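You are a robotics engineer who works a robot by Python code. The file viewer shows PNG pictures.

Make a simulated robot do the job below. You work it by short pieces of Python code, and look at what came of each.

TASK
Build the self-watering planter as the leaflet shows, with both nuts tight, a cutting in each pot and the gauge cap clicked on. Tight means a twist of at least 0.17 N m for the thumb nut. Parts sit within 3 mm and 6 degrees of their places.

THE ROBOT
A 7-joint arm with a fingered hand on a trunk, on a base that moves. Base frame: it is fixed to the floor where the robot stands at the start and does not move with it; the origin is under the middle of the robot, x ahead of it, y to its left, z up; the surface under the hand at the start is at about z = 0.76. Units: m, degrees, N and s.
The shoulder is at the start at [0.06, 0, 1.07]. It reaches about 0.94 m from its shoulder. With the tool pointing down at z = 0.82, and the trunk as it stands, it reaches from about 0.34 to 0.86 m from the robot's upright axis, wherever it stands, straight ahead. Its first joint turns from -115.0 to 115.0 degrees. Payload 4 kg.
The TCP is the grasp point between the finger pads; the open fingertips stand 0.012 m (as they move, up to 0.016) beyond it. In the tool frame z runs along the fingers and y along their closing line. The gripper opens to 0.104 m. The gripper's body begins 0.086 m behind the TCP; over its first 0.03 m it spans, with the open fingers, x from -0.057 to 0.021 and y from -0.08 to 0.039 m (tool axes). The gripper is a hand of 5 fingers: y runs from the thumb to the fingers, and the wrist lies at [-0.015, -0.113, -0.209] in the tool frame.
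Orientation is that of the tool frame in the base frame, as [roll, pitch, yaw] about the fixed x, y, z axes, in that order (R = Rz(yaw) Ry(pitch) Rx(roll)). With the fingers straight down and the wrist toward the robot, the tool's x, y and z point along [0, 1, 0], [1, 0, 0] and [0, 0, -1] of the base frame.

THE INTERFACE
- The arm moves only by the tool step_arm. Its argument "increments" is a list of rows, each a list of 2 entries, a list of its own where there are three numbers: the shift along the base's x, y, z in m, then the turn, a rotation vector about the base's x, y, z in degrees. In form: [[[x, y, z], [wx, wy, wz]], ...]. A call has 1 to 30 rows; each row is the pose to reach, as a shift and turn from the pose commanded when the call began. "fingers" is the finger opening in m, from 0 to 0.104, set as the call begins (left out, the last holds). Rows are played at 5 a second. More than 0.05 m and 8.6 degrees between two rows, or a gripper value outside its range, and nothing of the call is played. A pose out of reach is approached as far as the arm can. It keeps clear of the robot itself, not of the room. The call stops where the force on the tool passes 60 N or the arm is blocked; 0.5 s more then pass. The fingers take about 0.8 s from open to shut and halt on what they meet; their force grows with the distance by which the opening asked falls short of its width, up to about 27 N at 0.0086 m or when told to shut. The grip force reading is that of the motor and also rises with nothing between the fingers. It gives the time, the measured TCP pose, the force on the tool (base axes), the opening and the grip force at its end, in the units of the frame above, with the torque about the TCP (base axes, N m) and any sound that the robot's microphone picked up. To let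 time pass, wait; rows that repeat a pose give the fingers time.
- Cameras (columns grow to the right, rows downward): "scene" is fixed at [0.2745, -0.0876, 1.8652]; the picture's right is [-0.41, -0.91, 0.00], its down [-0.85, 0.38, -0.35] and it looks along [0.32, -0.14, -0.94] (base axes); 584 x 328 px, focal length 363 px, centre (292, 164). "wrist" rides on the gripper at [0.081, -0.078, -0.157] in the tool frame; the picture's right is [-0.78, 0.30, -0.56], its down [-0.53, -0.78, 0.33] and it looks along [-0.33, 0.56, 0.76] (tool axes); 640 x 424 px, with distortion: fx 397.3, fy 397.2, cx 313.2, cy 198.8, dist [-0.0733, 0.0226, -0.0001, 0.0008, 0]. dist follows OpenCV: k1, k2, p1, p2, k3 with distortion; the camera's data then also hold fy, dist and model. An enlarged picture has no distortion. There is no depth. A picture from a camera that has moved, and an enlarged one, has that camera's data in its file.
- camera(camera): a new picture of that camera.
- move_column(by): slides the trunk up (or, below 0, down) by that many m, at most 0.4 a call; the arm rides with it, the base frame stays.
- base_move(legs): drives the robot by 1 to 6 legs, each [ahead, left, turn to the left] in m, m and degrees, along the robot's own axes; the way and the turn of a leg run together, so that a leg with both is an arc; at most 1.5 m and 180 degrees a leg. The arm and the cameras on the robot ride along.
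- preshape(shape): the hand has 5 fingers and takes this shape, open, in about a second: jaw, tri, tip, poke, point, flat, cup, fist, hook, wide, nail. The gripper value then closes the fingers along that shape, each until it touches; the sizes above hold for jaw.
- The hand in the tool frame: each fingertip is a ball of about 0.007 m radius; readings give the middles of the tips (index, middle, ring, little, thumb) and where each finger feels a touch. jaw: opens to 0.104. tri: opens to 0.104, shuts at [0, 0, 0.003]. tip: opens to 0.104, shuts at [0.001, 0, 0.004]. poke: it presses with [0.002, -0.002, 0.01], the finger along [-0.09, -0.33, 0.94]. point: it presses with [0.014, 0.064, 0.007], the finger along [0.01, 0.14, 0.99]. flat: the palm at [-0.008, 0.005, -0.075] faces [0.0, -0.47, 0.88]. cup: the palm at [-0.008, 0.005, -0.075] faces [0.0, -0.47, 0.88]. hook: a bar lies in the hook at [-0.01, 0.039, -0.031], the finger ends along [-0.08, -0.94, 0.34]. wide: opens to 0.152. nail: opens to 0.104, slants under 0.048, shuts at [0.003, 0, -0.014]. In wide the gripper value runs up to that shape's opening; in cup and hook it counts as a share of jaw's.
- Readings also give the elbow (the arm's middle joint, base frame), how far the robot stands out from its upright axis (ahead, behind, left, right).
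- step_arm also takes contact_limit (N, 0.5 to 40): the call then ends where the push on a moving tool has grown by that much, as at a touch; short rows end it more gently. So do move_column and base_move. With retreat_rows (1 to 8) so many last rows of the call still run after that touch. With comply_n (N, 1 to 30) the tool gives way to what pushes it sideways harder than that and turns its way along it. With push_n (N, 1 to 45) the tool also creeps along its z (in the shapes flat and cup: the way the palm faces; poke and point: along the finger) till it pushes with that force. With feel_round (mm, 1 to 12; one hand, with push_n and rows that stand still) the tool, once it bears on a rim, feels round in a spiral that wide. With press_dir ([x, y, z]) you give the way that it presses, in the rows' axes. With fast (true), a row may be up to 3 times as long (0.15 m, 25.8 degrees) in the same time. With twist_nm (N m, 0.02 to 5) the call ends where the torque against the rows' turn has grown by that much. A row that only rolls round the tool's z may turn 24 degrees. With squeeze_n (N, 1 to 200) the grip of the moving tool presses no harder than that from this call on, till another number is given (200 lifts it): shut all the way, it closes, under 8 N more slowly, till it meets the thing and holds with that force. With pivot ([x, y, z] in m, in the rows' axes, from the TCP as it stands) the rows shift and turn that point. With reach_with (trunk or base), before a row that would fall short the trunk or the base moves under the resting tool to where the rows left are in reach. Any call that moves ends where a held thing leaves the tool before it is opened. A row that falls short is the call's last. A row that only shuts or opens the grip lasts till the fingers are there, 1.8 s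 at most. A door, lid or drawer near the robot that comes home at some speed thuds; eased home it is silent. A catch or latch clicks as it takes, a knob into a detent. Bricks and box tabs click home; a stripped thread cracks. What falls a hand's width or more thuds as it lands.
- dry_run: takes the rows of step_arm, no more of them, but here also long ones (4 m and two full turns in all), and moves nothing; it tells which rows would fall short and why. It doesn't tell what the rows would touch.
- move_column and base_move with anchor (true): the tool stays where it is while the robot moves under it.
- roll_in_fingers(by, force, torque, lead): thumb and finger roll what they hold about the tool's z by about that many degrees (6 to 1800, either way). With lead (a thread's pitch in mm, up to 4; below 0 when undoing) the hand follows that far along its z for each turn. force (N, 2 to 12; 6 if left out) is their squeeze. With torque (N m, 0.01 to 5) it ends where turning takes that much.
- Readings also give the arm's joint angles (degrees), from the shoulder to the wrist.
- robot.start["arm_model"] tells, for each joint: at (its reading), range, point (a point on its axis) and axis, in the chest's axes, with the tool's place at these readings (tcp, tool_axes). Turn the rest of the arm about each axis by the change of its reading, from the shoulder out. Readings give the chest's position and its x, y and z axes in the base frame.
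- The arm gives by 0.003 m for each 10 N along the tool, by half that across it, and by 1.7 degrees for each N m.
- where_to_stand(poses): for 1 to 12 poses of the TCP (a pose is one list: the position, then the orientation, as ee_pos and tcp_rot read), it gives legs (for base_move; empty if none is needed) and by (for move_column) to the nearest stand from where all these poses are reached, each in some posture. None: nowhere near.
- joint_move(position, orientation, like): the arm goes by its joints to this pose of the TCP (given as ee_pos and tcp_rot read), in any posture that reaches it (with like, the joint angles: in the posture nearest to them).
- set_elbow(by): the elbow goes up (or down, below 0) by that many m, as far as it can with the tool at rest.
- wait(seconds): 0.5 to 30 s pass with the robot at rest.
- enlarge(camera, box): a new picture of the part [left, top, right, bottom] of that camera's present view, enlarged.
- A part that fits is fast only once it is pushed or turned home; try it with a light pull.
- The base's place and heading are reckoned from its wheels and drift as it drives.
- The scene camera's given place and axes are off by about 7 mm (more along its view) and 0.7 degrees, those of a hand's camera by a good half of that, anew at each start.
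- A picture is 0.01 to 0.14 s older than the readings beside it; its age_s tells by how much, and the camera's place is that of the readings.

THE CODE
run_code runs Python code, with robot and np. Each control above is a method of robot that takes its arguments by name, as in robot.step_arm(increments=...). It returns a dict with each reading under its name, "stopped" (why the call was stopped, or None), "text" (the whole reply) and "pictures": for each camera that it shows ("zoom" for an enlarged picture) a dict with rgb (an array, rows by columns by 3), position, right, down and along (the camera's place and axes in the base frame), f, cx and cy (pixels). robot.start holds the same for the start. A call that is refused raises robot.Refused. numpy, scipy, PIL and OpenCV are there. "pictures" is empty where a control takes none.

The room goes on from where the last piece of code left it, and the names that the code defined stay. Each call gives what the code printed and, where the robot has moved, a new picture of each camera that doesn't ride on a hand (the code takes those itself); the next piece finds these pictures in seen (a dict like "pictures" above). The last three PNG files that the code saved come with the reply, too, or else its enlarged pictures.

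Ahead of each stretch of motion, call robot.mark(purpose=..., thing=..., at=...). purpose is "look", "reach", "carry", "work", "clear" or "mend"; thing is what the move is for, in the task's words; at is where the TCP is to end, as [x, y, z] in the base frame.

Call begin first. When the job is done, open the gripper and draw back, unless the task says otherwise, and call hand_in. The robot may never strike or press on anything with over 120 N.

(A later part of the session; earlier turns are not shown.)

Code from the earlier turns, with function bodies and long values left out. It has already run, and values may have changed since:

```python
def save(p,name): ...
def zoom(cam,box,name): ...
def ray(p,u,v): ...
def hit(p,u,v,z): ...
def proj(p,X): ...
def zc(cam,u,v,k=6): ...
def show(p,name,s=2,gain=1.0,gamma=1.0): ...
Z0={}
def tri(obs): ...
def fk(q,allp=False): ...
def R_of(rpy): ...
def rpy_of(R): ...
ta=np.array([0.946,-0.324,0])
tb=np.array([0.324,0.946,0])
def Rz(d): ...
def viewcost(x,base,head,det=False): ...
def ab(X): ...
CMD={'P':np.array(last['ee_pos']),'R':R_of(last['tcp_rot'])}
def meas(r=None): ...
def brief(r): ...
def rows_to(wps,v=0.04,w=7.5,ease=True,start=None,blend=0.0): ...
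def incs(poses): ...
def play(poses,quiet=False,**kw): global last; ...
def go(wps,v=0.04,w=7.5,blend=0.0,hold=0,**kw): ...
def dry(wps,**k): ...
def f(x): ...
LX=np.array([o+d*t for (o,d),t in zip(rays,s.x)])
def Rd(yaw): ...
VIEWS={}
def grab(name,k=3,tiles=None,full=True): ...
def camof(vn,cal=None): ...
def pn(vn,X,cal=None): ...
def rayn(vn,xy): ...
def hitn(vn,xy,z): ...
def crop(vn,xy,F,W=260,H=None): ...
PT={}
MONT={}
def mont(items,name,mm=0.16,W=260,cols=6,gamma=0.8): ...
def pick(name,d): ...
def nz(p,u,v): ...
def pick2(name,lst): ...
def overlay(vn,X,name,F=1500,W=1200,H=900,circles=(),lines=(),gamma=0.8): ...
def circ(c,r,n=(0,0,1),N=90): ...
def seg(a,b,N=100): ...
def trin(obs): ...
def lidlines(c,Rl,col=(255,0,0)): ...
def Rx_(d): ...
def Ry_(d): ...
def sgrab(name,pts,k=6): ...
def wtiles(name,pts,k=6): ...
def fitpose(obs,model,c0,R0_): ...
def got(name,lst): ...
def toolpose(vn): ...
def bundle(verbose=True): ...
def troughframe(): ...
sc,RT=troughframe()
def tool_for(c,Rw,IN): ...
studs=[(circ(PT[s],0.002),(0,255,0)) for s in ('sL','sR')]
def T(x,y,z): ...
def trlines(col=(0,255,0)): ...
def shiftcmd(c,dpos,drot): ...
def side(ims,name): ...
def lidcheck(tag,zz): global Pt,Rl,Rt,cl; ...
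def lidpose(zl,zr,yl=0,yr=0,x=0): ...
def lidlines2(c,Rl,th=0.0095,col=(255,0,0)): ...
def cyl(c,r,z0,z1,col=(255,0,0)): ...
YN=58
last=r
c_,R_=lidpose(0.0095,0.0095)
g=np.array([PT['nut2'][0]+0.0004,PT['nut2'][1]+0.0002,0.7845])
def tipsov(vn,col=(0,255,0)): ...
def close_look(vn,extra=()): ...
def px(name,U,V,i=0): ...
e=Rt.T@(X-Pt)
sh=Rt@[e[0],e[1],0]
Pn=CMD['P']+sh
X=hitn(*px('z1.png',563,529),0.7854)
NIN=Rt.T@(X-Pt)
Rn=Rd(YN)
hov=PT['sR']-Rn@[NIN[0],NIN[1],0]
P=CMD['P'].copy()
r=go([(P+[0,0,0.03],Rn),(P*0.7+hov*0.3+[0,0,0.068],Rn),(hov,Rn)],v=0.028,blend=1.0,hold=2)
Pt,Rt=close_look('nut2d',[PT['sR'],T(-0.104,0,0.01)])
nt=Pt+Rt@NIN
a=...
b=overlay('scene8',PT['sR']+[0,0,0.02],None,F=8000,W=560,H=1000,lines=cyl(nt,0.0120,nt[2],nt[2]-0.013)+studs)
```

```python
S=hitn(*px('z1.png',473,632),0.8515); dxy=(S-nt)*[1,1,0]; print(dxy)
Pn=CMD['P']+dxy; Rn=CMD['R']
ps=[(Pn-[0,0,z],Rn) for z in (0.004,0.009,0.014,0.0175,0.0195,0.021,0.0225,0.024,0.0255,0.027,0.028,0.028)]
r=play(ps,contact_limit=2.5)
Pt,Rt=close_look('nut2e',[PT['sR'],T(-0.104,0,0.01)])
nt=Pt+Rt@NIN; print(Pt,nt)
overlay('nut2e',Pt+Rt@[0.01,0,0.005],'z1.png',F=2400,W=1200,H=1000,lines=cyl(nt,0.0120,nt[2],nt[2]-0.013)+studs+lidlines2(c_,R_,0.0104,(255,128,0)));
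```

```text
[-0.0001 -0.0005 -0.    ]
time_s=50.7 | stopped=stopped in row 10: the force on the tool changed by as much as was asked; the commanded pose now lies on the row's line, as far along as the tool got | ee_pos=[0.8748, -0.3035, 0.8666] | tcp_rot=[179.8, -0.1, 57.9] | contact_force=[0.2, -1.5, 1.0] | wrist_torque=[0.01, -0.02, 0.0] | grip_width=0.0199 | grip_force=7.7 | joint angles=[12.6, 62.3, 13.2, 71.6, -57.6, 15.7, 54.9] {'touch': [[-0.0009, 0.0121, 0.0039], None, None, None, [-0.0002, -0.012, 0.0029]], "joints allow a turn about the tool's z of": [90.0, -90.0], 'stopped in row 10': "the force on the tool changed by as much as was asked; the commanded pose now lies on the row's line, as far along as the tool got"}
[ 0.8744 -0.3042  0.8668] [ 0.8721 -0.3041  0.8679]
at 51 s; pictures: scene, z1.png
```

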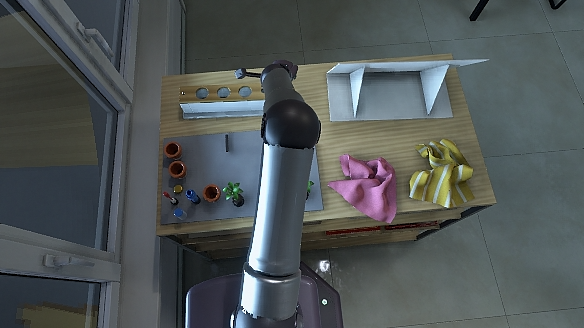

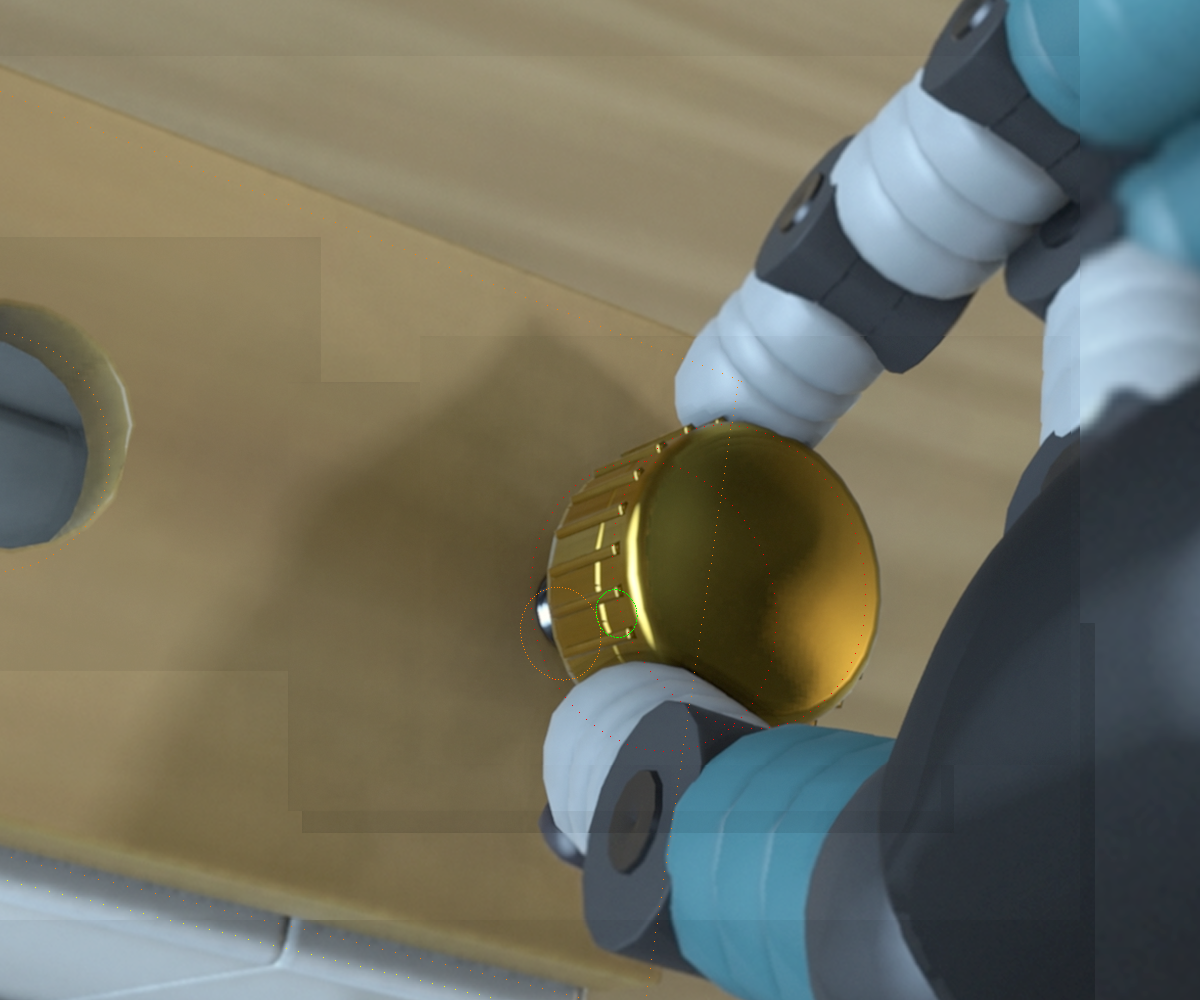

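```python
robot.mark(purpose='work',thing='thumb nut',at=[float(PT['sR'][0]),float(PT['sR'][1]),0.858])
r=play([(CMD['P'],CMD['R'])]*3,push_n=5,feel_round=2,squeeze_n=12); print(r['text'])
Pt,Rt=close_look('nut2f',[PT['sR'],T(-0.104,0,0.01)])
nt=Pt+Rt@NIN; print(Pt,nt)
overlay('nut2f',Pt+Rt@[0.01,0,0.005],'z1.png',F=2400,W=1200,H=1000,lines=cyl(nt,0.0120,nt[2],nt[2]-0.013)+studs+lidlines2(c_,R_,0.0104,(255,128,0)));
```

```text
time_s=57.0 | stopped=stopped in row 3: the held thing left the tool; the commanded pose is now the measured one | ee_pos=[0.874, -0.3066, 0.8621] | tcp_rot=[179.8, -0.1, 57.9] | contact_force=[0.7, -0.1, -0.4] | wrist_torque=[-0.01, 0.0, 0.01] | grip_width=0.0058 | grip_force=0.1 | joint angles=[12.3, 62.7, 12.3, 71.5, -57.2, 14.9, 54.9] {'mean force': [-0.1, 0.19, 2.49], "joints allow a turn about the tool's z of": [90.0, -90.0], 'the tool went since the first touch': [-0.001, -0.0015, -0.0042], 'stopped in row 3': 'the held thing left the tool; the commanded pose is now the measured one'}
time_s: 57.0
ee_pos: [0.874, -0.3066, 0.8621]
tcp_rot: [179.8, -0.1, 57.9]
contact_force: [0.7, -0.1, -0.4]
mean force: [-0.1, 0.19, 2.49]
wrist_torque: [-0.01, 0.0, 0.01]
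grip_width: 0.0058
grip_force: 0.1
shape: tip
fingertips: [[0.0008, 0.011, 0.0038], [-0.0083, -0.0036, -0.0482], [-0.024, -0.0068, -0.0553], [-0.0357, -0.0091, -0.0623], [0.0004, -0.0101, 0.0034]]
joint angles: [12.3, 62.7, 12.3, 71.5, -57.2, 14.9, 54.9]
elbow: [0.5185, -0.1879, 1.3088]
joints allow a turn about the tool's z of: [90.0, -90.0]
the tool went since the first touch: [-0.001, -0.0015, -0.0042]
trunk travel left (down, up): [-0.729, 0.261]
robot x, y, heading: [0.1945, -0.0074, -19.3]
stands out: [0.779, 0.276, 0.276, 0.276]
chest position: [0.1977, -0.0082, 1.1486]
chest axes: [[0.9456, -0.3252, -0.0022], [0.3252, 0.9456, -0.0003], [0.0022, -0.0004, 1.0]]
stopped in row 3: the held thing left the tool; the commanded pose is now the measured one
[ 0.874  -0.305   0.8628] [ 0.8716 -0.3049  0.864 ]
at 57 s; pictures: scene, z1.png
```

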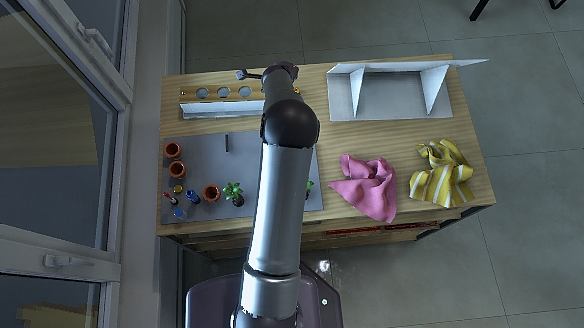

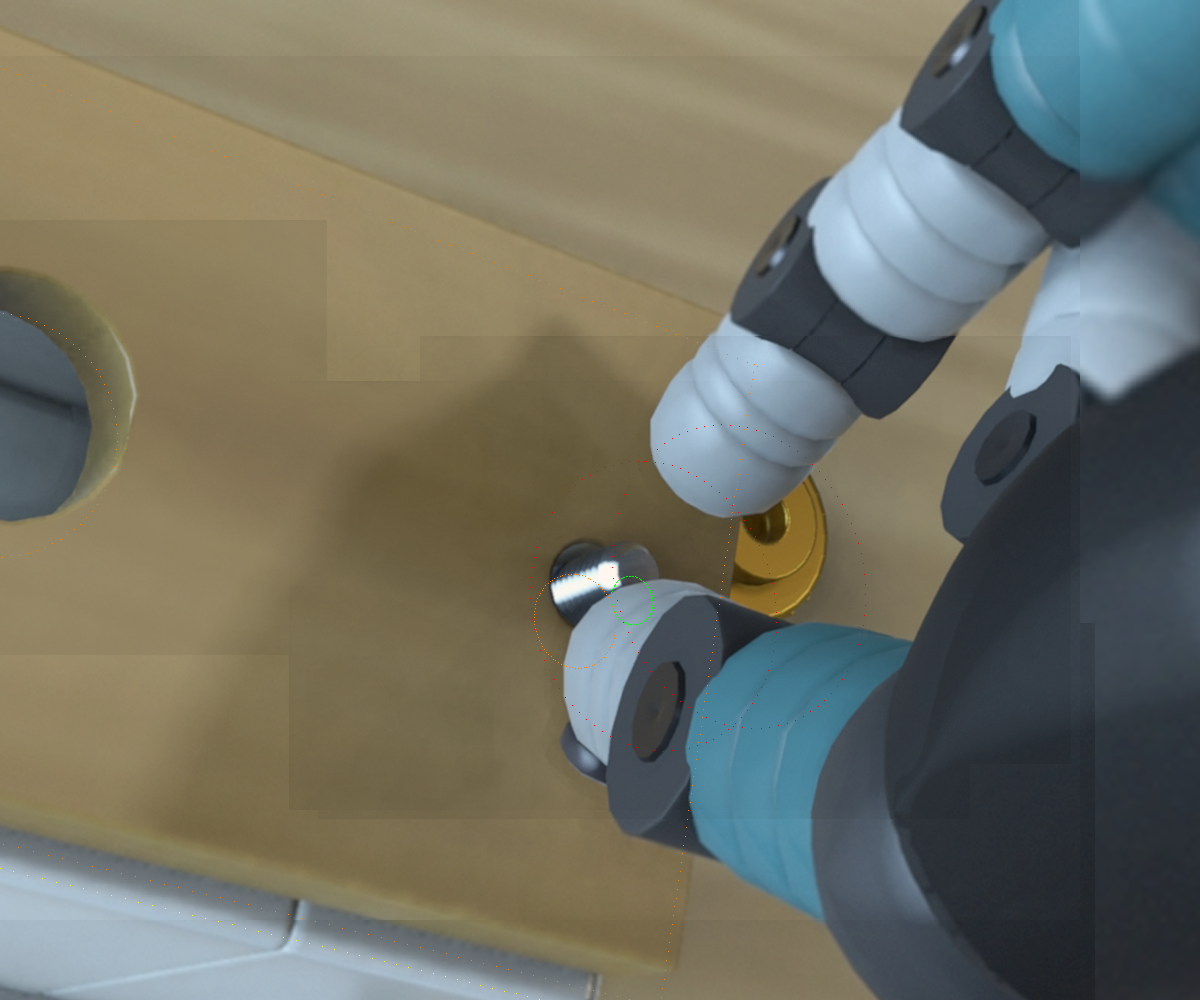

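```python
d=sgrab('scene9',[np.array([0.89,-0.36,0.78]),PT['sL'],sc])
wtiles('nut2f',[hit(VIEWS['nut2f']['full'],300,262,0.78)])
a=overlay('scene9',np.array([0.89,-0.36,0.78]),None,F=9000,W=750,H=700,lines=trlines())
b=overlay('scene9',T(0.1,0,0.02),None,F=6000,W=800,H=700,lines=trlines()+studs+lidlines2(c_,R_,0.0104))
side([a,b],'z2.png'); MONT['z2.png']=[('scene9',None,pn('scene9',np.array([0.89,-0.36,0.78])),9000,375,350)]
xyb=px('z1.png',765,519); print(xyb)
for z in (0.78,0.782): print(hitn(*xyb,z))
overlay('nut2f',hitn(*xyb,0.782),'z3.png',F=6000,W=700,H=700,gamma=0.7);
```

```text
('nut2f', array([0.005 , 0.1702]))
[ 0.89   -0.3682  0.78  ]
[ 0.8896 -0.3668  0.782 ]
at 57 s; pictures: z2.png, z3.png
```

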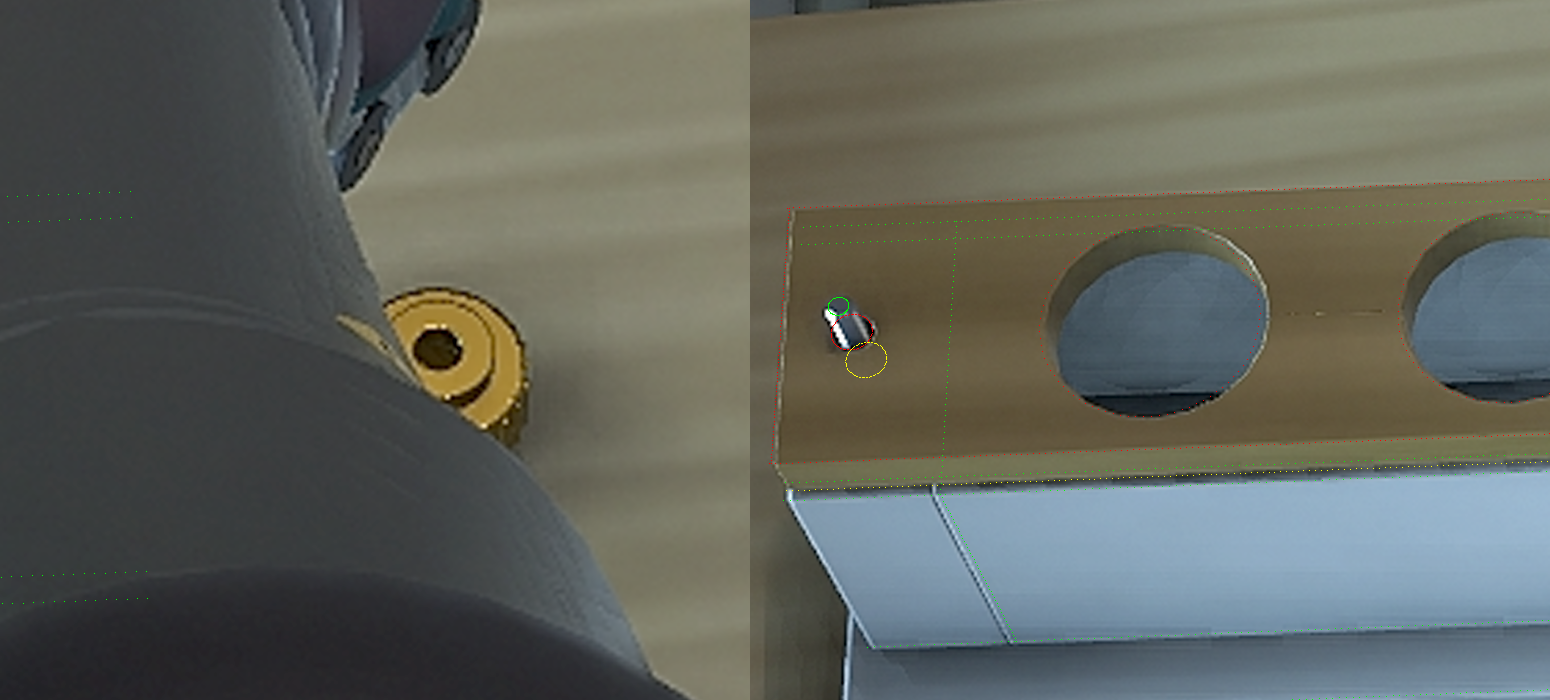

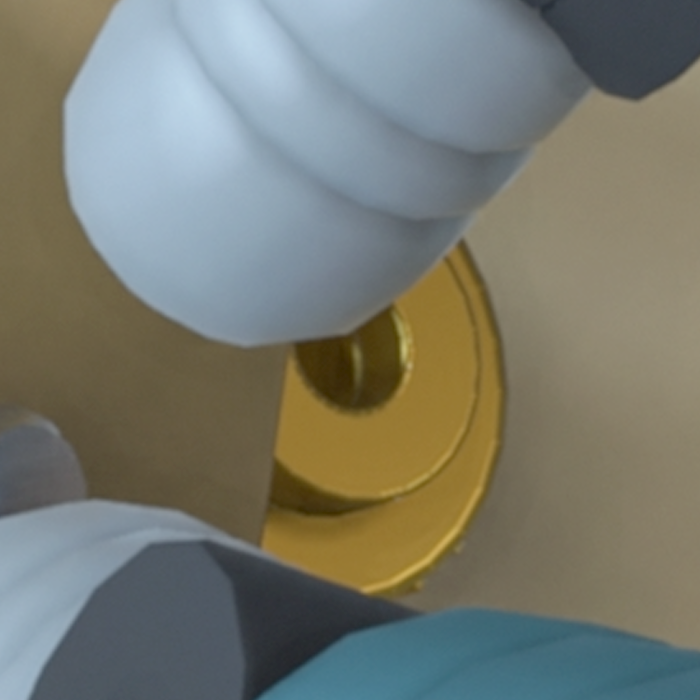

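```python
nb,e=trin([px('z2.png',438,347),px('z3.png',354,348)]); print(nb,e,RT.T@(nb-sc))
for z in (0.7805,0.7815,0.7825): print(hitn(*px('z2.png',438,347),z))
# rough hand model: spheres in the tool frame (shape tip, opening o)
def hand_spheres(o=0.042):
    h=o/2+0.007; S=[]
    def cap(a,b,r,n=6):
        for t in np.linspace(0,1,n): S.append((np.array(a)*(1-t)+np.array(b)*t,r))
    cap([0,h,0.004],[0.004,h+0.014,-0.03],0.0085); cap([0.004,h+0.014,-0.03],[0.008,0.026,-0.075],0.011)
    cap([0,-h,0.003],[0,-h-0.010,-0.03],0.0095); cap([0,-h-0.010,-0.03],[0.002,-0.048,-0.09],0.02)
    for x,z in ((-0.009,-0.031),(-0.026,-0.037),(-0.041,-0.047)):
        cap([x,0.0,z],[x-0.002,0.03,z-0.004],0.009); cap([x-0.002,0.03,z-0.004],[x-0.005,0.022,-0.085],0.01)
    for x in (0.003,-0.018,-0.037): cap([x,0.015,-0.085],[x*0.6-0.006,-0.04,-0.125],0.021); cap([x,-0.05,-0.10],[x*0.6-0.006,-0.06,-0.13],0.021)
    cap([-0.015,-0.06,-0.135],[-0.015,-0.113,-0.209],0.04); S.append((np.array([-0.015,-0.113,-0.209]),0.05))
    cap([0.0,-0.075,-0.16],[0.081,-0.078,-0.165],0.012); S.append((np.array([0.085,-0.083,-0.166]),0.025))
    return np.array([s[0] for s in S]),np.array([s[1] for s in S])
def sd_box(X,c,R,h):
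    q=np.abs((X-c)@R)-h; return np.linalg.norm(np.maximum(q,0),axis=-1)+np.minimum(q.max(-1),0)
def sd_cyl(X,c,r,z0,z1):
    q=np.stack([np.linalg.norm(X[:,:2]-np.array(c)[:2],axis=1)-r,np.abs(X[:,2]-(z0+z1)/2)-(z1-z0)/2],1); return np.linalg.norm(np.maximum(q,0),axis=1)+np.minimum(q.max(1),0)
lx=(LX[1]-LX[0]);ly=(LX[3]-LX[0]); LR=np.array([lx/np.linalg.norm(lx),ly/np.linalg.norm(ly),np.cross(lx,ly)/np.linalg.norm(np.cross(lx,ly))]).T
OBST={'trough':lambda X:sd_box(X,T(0,0,0.049),RT,np.array([0.17,0.031,0.039])),'tbase':lambda X:sd_box(X,T(0,0,0.084),RT,np.array([0.175,0.048,0.005])),
'leaflet':lambda X:sd_box(X,LX.mean(0),LR,np.array([0.21,0.15,0.004])),
'bar':lambda X:sd_box(X,(PT['barN']+PT['barF'])/2-[0,0,0.004],Rz(-19),np.array([0.03,0.0035,0.004])),
'barL':lambda X:sd_box(X,PT['barLF']+(PT['barN']-PT['barF'])/2-[0,0,0.004],Rz(-19),np.array([0.03,0.0035,0.004]))}
for c in ('c1','c2','c3'): OBST[c]=(lambda c:(lambda X:np.minimum(sd_cyl(X,PT[c],0.031,0.866,0.886),sd_cyl(X,PT[c],0.018,0.76,0.866))))(c)
def clear(P,R,o=0.042,floor=0.7675,show_=0.03,skip=()):
    S,r=hand_spheres(o); X=P+S@R.T; out={'floor':(X[:,2]-r-floor)[12:].min()}
    for k,f in OBST.items():
        if k not in skip: out[k]=(f(X)-r).min()
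    return {k:round(float(v)*1000) for k,v in out.items() if v<show_}
PIN=np.array([0.0005,-0.0006,0.0038])
def Rlean(yaw,lean): return Rd(yaw)@Ry_(-lean)   # lean>0: hand leans to its camera side
print((Rlean(70,50)@[0,0,-1]).round(2))
for yaw in (40,50,60,70):
    for ln in (-10,-20,-30):
        R=Rlean(yaw,ln); g=np.array([nb[0],nb[1],0.7635+0.009]); print(yaw,ln,clear(g-R@PIN,R,floor=0.7635))
for a_,b_ in ((0.76,-0.06),(0.73,0.0),(0.78,0.04),(0.74,-0.06)):
    for yaw in (50,70):
        F=a_*ta+b_*tb+[0,0,0.7795]
        print(a_,b_,yaw,[clear(F-Rlean(yaw,ln)@PIN,Rlean(yaw,ln)) for ln in (52,-36)])
```

```text
[ 0.8898 -0.3698  0.7768] [1.06, 1.06] [-0.2126  0.0406  0.0747]
[ 0.8867 -0.3681  0.7805]
[ 0.8861 -0.3679  0.7815]
[ 0.8856 -0.3676  0.7825]
[0.26 0.72 0.64]
40 -10 {'floor': 0, 'trough': 10, 'tbase': 15}
40 -20 {'floor': 0, 'trough': 15, 'tbase': 15}
40 -30 {'floor': 0, 'trough': 19, 'tbase': 15}
50 -10 {'floor': 0, 'trough': 16, 'tbase': 20}
50 -20 {'floor': 0, 'trough': 22, 'tbase': 20, 'leaflet': 30}
50 -30 {'floor': 0, 'trough': 25, 'tbase': 20, 'leaflet': 27}
60 -10 {'floor': 0, 'trough': 23, 'tbase': 24}
60 -20 {'floor': 0, 'trough': 28, 'tbase': 24, 'leaflet': 25}
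60 -30 {'floor': 0, 'trough': 30, 'tbase': 25, 'leaflet': 19}
70 -10 {'floor': 0, 'trough': 29, 'tbase': 29, 'leaflet': 24}
70 -20 {'floor': 0, 'tbase': 29, 'leaflet': 8}
70 -30 {'floor': 0, 'tbase': 29, 'leaflet': 13}
0.76 -0.06 50 [{'floor': 3, 'bar': 10, 'barL': 29}, {'floor': 3, 'bar': 26}]
0.76 -0.06 70 [{'floor': 3, 'bar': 13, 'c1': 15, 'c2': 15}, {'floor': 3}]
0.73 0.0 50 [{'floor': 3, 'bar': -3, 'barL': 29}, {'floor': 3, 'bar': -4, 'c3': -21}]
0.73 0.0 70 [{'floor': 3, 'bar': 5, 'c1': -12}, {'floor': 3, 'bar': 5, 'c3': 19}]
0.78 0.04 50 [{'floor': 3}, {'floor': 3, 'bar': 11, 'c3': 8}]
0.78 0.04 70 [{'floor': 3}, {'floor': 3, 'bar': 11}]
0.74 -0.06 50 [{'floor': 3, 'bar': 21}, {'floor': 3, 'c3': 26}]
0.74 -0.06 70 [{'floor': 3, 'bar': 13, 'c1': 3, 'c2': 4}, {'floor': 3}]
at 57 s; pictures: none, as the robot has not moved
```

```python
def stand(tile,bot,top,z0=0.7675):
    B=hitn('scene',nz(tile,bot[0]/2.5,bot[1]/2.5),z0); o,d=rayn('scene',nz(tile,top[0]/2.5,top[1]/2.5))
    t=((B-o)[:2]@d[:2])/(d[:2]@d[:2]); X=o+t*d; return B,X
for n,b,t in (('float',(434,474),(280,340)),('tube',(752,450),(643,332)),('cap',(546,678),(484,625))):
    B,X=stand(Z0['gauge'],b,t); print(n,B,X,ab(B)); PT[n]=X
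PT['nut1']=hitn('scene',nz(Z0['gauge'],474/2.5,271/2.5),0.7854)
for n,tl,c in (('pot1','pots',(392,276)),('pot2','pots',(461,570)),('pot3','gauge',(981,334))):
    PT[n]=hitn('scene',nz(Z0[tl],c[0]/2.5,c[1]/2.5),0.815)
L=[]
for n in ('pot1','pot2','pot3'): L+=cyl(PT[n],0.026,0.815,0.804)+cyl(PT[n],0.018,0.7675,0.7675,(0,255,0)); print(n,PT[n],ab(PT[n]))
L+=cyl(PT['nut1'],0.012,0.7854,0.7735)+cyl(PT['float'],0.006,PT['float'][2],PT['float'][2]-0.025)+cyl(PT['float'],0.011,0.7675,0.785,(0,255,0))+cyl(PT['tube'],0.009,PT['tube'][2],PT['tube'][2]-0.012)+cyl(PT['tube'],0.013,0.7675,0.785,(0,255,0))+cyl(PT['cap'],0.013,PT['cap'][2],0.7675)
overlay('scene',(PT['nut1']+PT['pot2'])/2-0.03*tb,'z1.png',F=5600,W=1200,H=1400,lines=L,gamma=0.65);
print(ab(PT['nut1']))
for n,r_ in (('pot1',0.0265),('pot2',0.0265),('pot3',0.0265),('float',0.008),('tube',0.013),('cap',0.013),('nut1',0.0125)):
    OBST[n]=(lambda n,r_:(lambda X:sd_cyl(X,PT[n],r_,0.76,PT[n][2])))(n,r_)
FL=0.785*ta+0.055*tb+[0,0,0.7795]
for yaw in (55,62,70): print(yaw,[clear(FL-Rlean(yaw,ln)@PIN,Rlean(yaw,ln),show_=0.04) for ln in (52,-34)])
g=np.array([0.8865,-0.368,0.7725]); R1=Rlean(55,-24); R2=Rlean(62,52); R3=Rlean(62,-34)
rows=[(g+[0,0,0.11],R1),(g,R1),(g+[0,0,0.05],R1),(FL+[0,0,0.05],R2),(FL,R2),(FL,Rlean(62,10)),(FL,R3),(FL,Rlean(62,10)),(FL,R2)]
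print(robot.dry_run(increments=incs(rows))['text'])
```

```text
float [0.6731 0.1345 0.7675] [0.6735 0.1338 0.8673] [0.5932 0.3453 0.7675]
tube [0.6519 0.0725 0.7675] [0.6522 0.0719 0.8554] [0.5933 0.2798 0.7675]
cap [0.6229 0.1261 0.7675] [0.6233 0.1254 0.8131] [0.5484 0.3211 0.7675]
pot1 [0.824  0.0828 0.815 ] [0.7527 0.3453 0.815 ]
pot2 [0.7556 0.0889 0.815 ] [0.686  0.3289 0.815 ]
pot3 [0.6402 0.0163 0.815 ] [0.6004 0.2228 0.815 ]
[0.6308 0.3331 0.7854]
55 [{'floor': 3, 'tbase': 39, 'pot1': 38}, {'floor': 3, 'bar': 14, 'c3': 17}]
62 [{'floor': 3, 'pot2': 39}, {'floor': 3, 'bar': 14, 'c3': 22}]
70 [{'floor': 3, 'pot2': 37}, {'floor': 3, 'bar': 14, 'c3': 35}]
every row is in reach
fingertips at the last pose, as now bent (base frame): [[0.768, -0.209, 0.776], [0.771, -0.17, 0.816], [0.767, -0.173, 0.832], [0.765, -0.174, 0.846], [0.75, -0.199, 0.778]]
at 57 s; pictures: scene, z1.png
```

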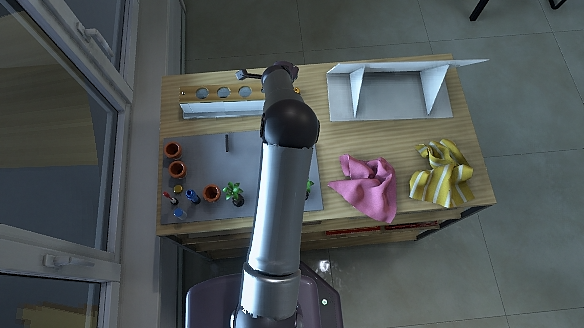

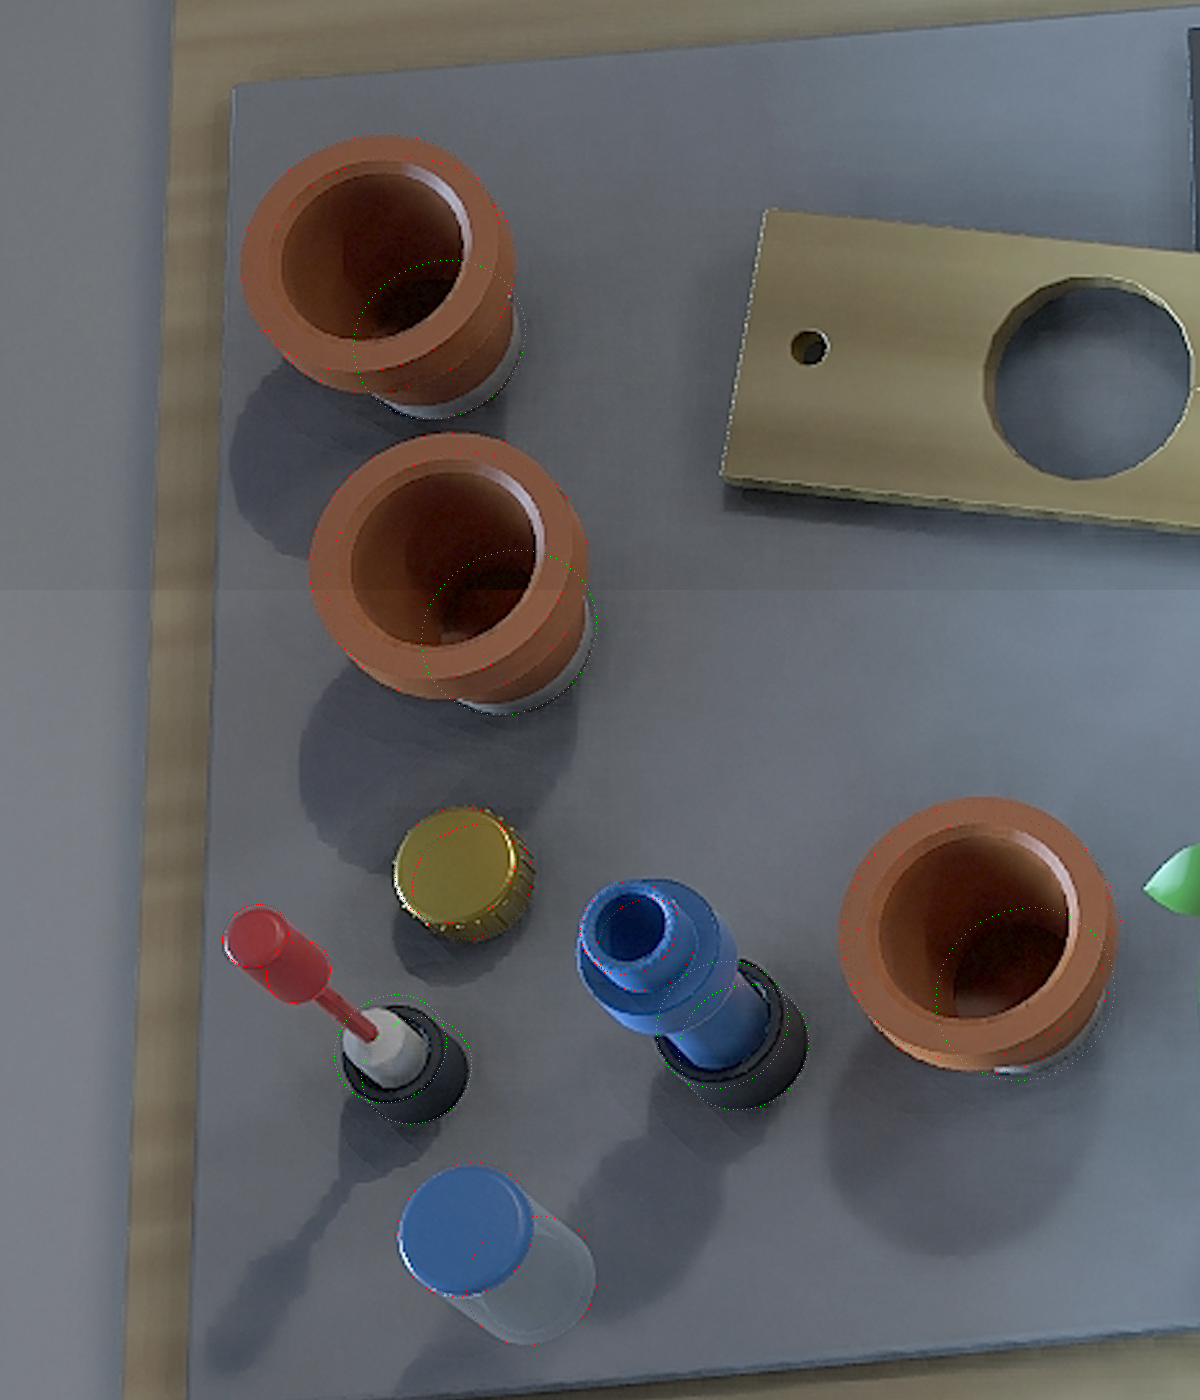

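```python
def check(ps,o=0.042,floor=0.7675,skip=(),show_=0.02):
    out={}
    for p,rr in ps:
        for k,v in clear(p,rr,o,floor,show_,skip).items(): out[k]=min(out.get(k,99),v)
    return out
def tcp(g,R): return np.array(g,float)-R@PIN
R1=Rlean(52,-24); P=CMD['P'].copy()
wp=[(P+[0,0,0.014],CMD['R']),(tcp(g+[0,0,0.092],Rlean(52,-6)),Rlean(52,-6)),(tcp(g+[0,0,0.024],R1),R1)]
ps=rows_to(wp,v=0.022,w=6,blend=0.7); ck=check(ps,floor=0.7635); print(ck)
assert min(ck.get('leaflet',99),99)>8
robot.mark(purpose='mend',thing='thumb nut',at=tcp(g,R1).tolist())
r=play(ps+[ps[-1]],fingers=0.042)
Pt,Rt=close_look('fl1',[g]); sgrab('scene10',[g])
nbt=np.array([0.8861,-0.3679,0.7815])
def nutlines(c,ax,col=(255,0,0)):
    """c: centre of the flat top face, ax: towards the boss"""
    c=np.array(c);ax=np.array(ax,float)
    return [(circ(c,0.012,ax),col),(circ(c+0.012*ax,0.012,ax),col),(circ(c+0.018*ax,0.008,ax),col),(circ(c+0.018*ax,0.0033,ax),col)]
def two(vw,vs,X,L,Fw=2600,Fs=9000,name='z1.png',Ls=None,Ww=1000,H=900):
    a=overlay(vw,X,None,F=Fw,W=Ww,H=H,lines=L); b=overlay(vs,X,None,F=Fs,W=1560-Ww,H=H,lines=L if Ls is None else Ls)
    side([a,b],name); MONT[name]=[(vw,None,pn(vw,X),Fw,Ww/2,H/2),(vs,None,pn(vs,X),Fs,Ww+(1560-Ww)/2,H/2)]
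two('fl1','scene10',g+[0,0,0.012],nutlines(nbt-[0,0,0.018],[0,0,1])+tipsov('fl1')); print(Pt,CMD['P'])
```

```text
{'trough': 17}
time_s=59.4 | stopped=None | ee_pos=[0.8849, -0.3707, 0.7995] | tcp_rot=[-179.8, -23.9, 51.8] | contact_force=[0.0, 0.0, 0.1] | wrist_torque=[0.01, 0.01, 0.01] | grip_width=0.0395 | grip_force=0.0 | joint angles=[36.3, 84.5, 42.4, 56.6, -46.2, 12.9, 26.7] {"joints allow a turn about the tool's z of": [80.0, -60.0]}
[ 0.8853 -0.371   0.8001] [ 0.8857 -0.3699  0.7998]
at 59 s; pictures: scene, z1.png
```

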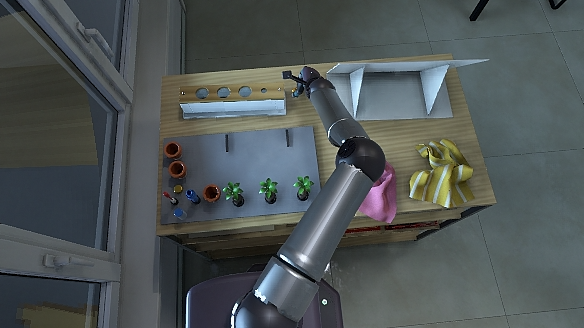

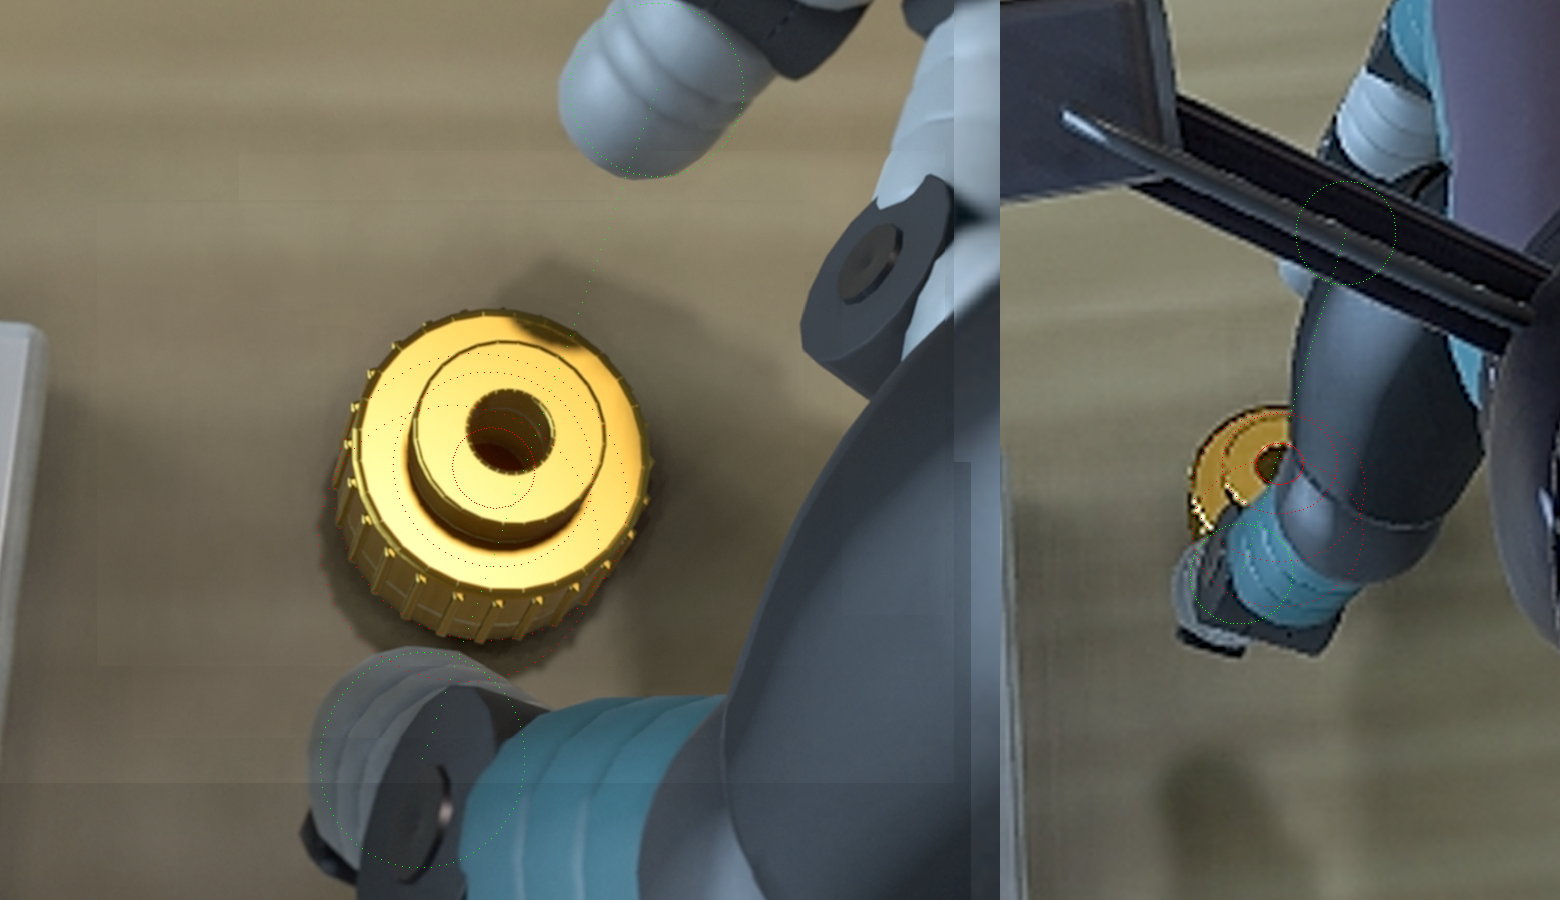

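```python
X=hitn(*px('z1.png',510,432),0.7815); g=np.array([X[0],X[1],0.7635+0.0092]); print(X)
pin=Pt+Rt@PIN; dP=g-pin; print(dP)
P0_=CMD['P'].copy()
ps=[(P0_+dP*[1,1,f],CMD['R']) for f in (0.15,0.35,0.55,0.72,0.84,0.93,1,1,1)]
r=play(ps,contact_limit=2.5)
Pt,Rt=close_look('fl2',[g]); sgrab('scene11',[g]); pin=Pt+Rt@PIN; print(pin,g,last['fingertips'])
two('fl2','scene11',g+[0,0,0.005],nutlines([pin[0],pin[1],0.7635],[0,0,1])+tipsov('fl2'))
```

```text
[ 0.8886 -0.3701  0.7815]
[ 0.0025 -0.001  -0.0241]
time_s=61.3 | stopped=None | ee_pos=[0.8874, -0.3701, 0.7756] | tcp_rot=[179.9, -23.9, 52.1] | contact_force=[-0.2, -0.2, -0.8] | wrist_torque=[0.03, 0.0, 0.02] | grip_width=0.0395 | grip_force=0.1 | joint angles=[35.6, 87.9, 42.8, 53.8, -46.3, 12.3, 24.9] {'mean force': [-0.07, -0.26, -0.02], "joints allow a turn about the tool's z of": [80.0, -30.0]}
[ 0.8874 -0.3682  0.7716] [ 0.8886 -0.3701  0.7727] [[-0.0005, 0.028, 0.0043], [-0.0083, -0.0044, -0.0473], [-0.024, -0.0068, -0.0553], [-0.0357, -0.0091, -0.0623], [0.0, -0.0289, 0.0033]]
at 61 s; pictures: scene, z1.png
```

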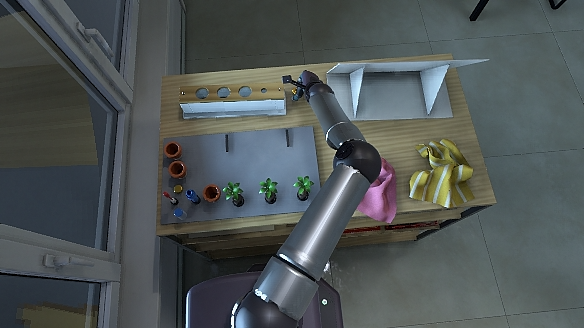

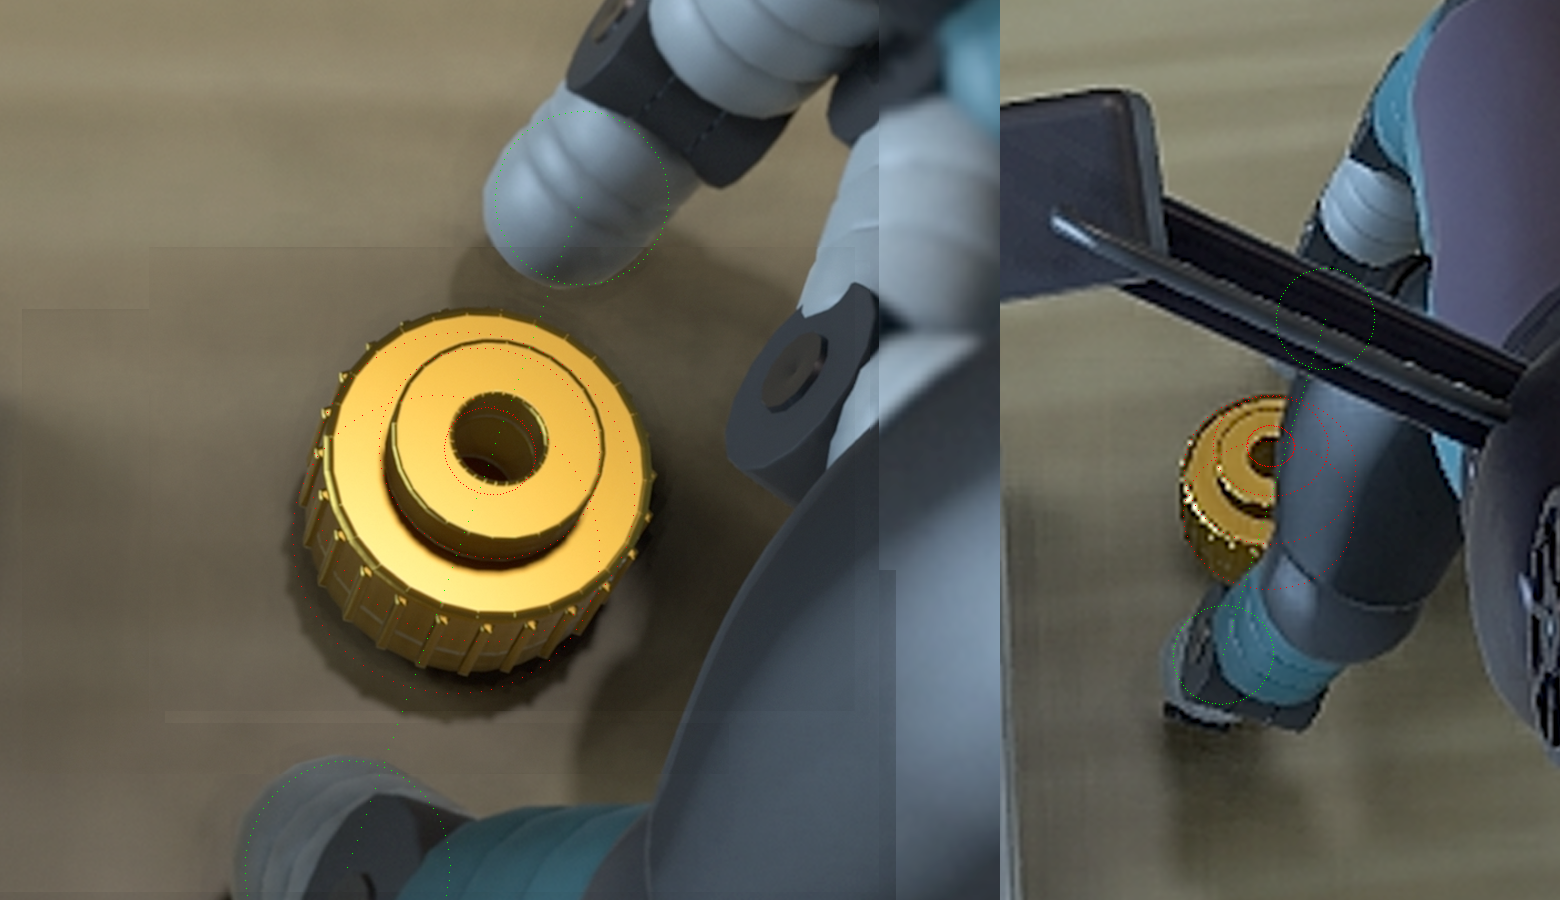

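```python
Pn=CMD['P']+Rt@[0,0.0012,0]+[0,0,0.0005]
r=play([(Pn,CMD['R'])],fingers=0.0,squeeze_n=7); print(r['fingertips'])
Pt,Rt=close_look('fl3'); pin=Pt+Rt@PIN
def nutlines(c,ax,col=(255,0,0)):
    c=np.array(c);ax=np.array(ax,float)
    return [(circ(c,0.012,ax),col),(circ(c+0.013*ax,0.012,ax),col),(circ(c+0.018*ax,0.0075,ax),col),(circ(c+0.018*ax,0.0033,ax),col)]
overlay('fl3',pin,'z1.png',F=2600,W=1000,H=900,lines=nutlines(pin-[0,0,0.0085],[0,0,1])+tipsov('fl3'));
```

```text
time_s=62.1 | stopped=None | ee_pos=[0.8874, -0.3703, 0.7768] | tcp_rot=[179.9, -23.9, 52.1] | contact_force=[0.3, 0.5, -0.2] | wrist_torque=[-0.05, 0.02, 0.0] | grip_width=0.0201 | grip_force=0.9 | joint angles=[35.6, 87.9, 43.0, 53.6, -46.2, 12.5, 24.8] {'touch': [[-0.0002, 0.012, 0.0041], None, None, None, [0.0003, -0.0126, 0.0038]], "joints allow a turn about the tool's z of": [70.0, -30.0]}
[[-0.0004, 0.0172, 0.0052], [-0.0083, -0.0044, -0.0473], [-0.024, -0.0068, -0.0553], [-0.0357, -0.0091, -0.0623], [-0.0001, -0.0206, 0.0032]]
at 62 s; pictures: scene, z1.png
```

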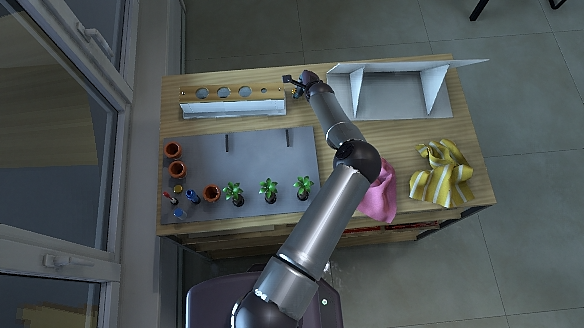

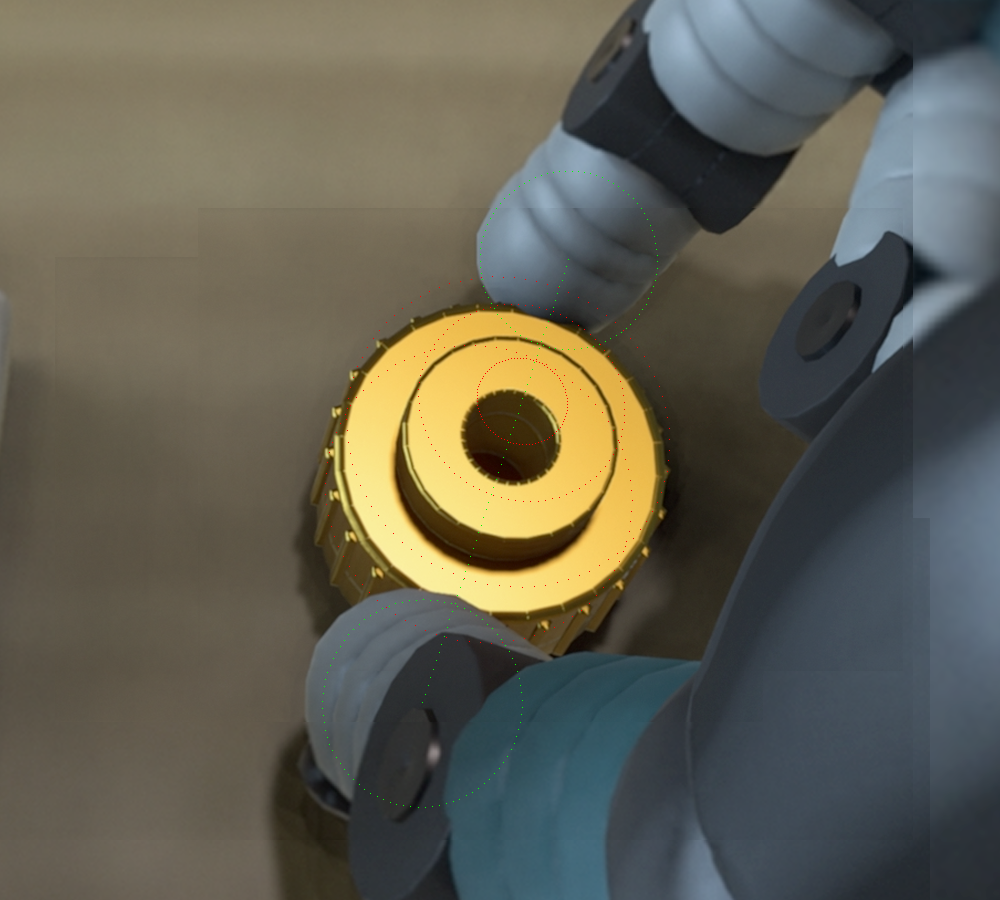

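```python
YF=66; R2=Rlean(YF,54); Rm=Rlean(58,-8)
FL=0.785*ta+0.055*tb+[0,0,0.7675+0.0136]
wp=[(CMD['P']+[0,0,0.028],CMD['R']),(tcp(0.855*ta-0.035*tb+[0,0,0.822],Rm),Rm),(tcp(FL+[0,0,0.022],R2),R2),(tcp(FL+[0,0,0.006],R2),R2)]
ps=rows_to(wp,v=0.02,w=7,blend=0.7); ck=check(ps,o=0.024,floor=0.7635); print(len(ps),ck)
assert min(v for k,v in ck.items() if k!='floor')>8
robot.mark(purpose='mend',thing='thumb nut',at=tcp(FL,R2).tolist())
r=play(ps+[ps[-1]])
Pt,Rt=close_look('fl4'); pin=Pt+Rt@PIN; sgrab('scene12',[pin]); print(pin,last.get('elbow'))
axn=Rt@R1.T@[0,0,1]; print(axn)
two('fl4','scene12',pin,nutlines(pin-0.009*axn,axn)+tipsov('fl4'),Fw=2000,Fs=7000)
```

```text
18 {'floor': 10, 'trough': 8}
Traceback (most recent call last):
  File "code50", line 6, in <module>
    assert min(v for k,v in ck.items() if k!='floor')>8
           ^^^^^^^^^^^^^^^^^^^^^^^^^^^^^^^^^^^^^^^^^^^^
AssertionError
at 62 s; pictures: none, as the robot has not moved
```

```python
Rm=Rlean(58,-12)
wp=[(CMD['P']+[0,0,0.028]-0.004*tb,CMD['R']),(tcp(0.845*ta-0.062*tb+[0,0,0.822],Rm),Rm),(tcp(FL+[0,0,0.022],R2),R2),(tcp(FL+[0,0,0.006],R2),R2)]
ps=rows_to(wp,v=0.02,w=7,blend=0.7); ck=check(ps,o=0.024,floor=0.7635); print(len(ps),ck)
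assert min([v for k,v in ck.items() if k!='floor']+[99])>8
robot.mark(purpose='mend',thing='thumb nut',at=tcp(FL,R2).tolist())
r=play(ps+[ps[-1]])
Pt,Rt=close_look('fl4'); pin=Pt+Rt@PIN; sgrab('scene12',[pin]); print(pin,last.get('elbow'))
axn=Rt@R1.T@[0,0,1]; print(axn)
two('fl4','scene12',pin,nutlines(pin-0.009*axn,axn)+tipsov('fl4'),Fw=2000,Fs=7000)
```

```text
19 {'floor': 10, 'leaflet': 19}
time_s=67.7 | stopped=None | ee_pos=[0.7614, -0.199, 0.7907] | tcp_rot=[179.9, 53.9, 65.9] | contact_force=[0.5, 0.0, 0.6] | wrist_torque=[-0.02, 0.0, 0.0] | grip_width=0.0 | grip_force=7.2 | joint angles=[-58.6, 93.1, -54.3, 84.3, -13.1, 22.6, 50.3] {"joints allow a turn about the tool's z of": [20.0, -150.0]}
[ 0.7599 -0.2006  0.788 ] [0.5227, 0.1939, 1.1312]
[0.396  0.894  0.2101]
at 68 s; pictures: scene, z1.png
```

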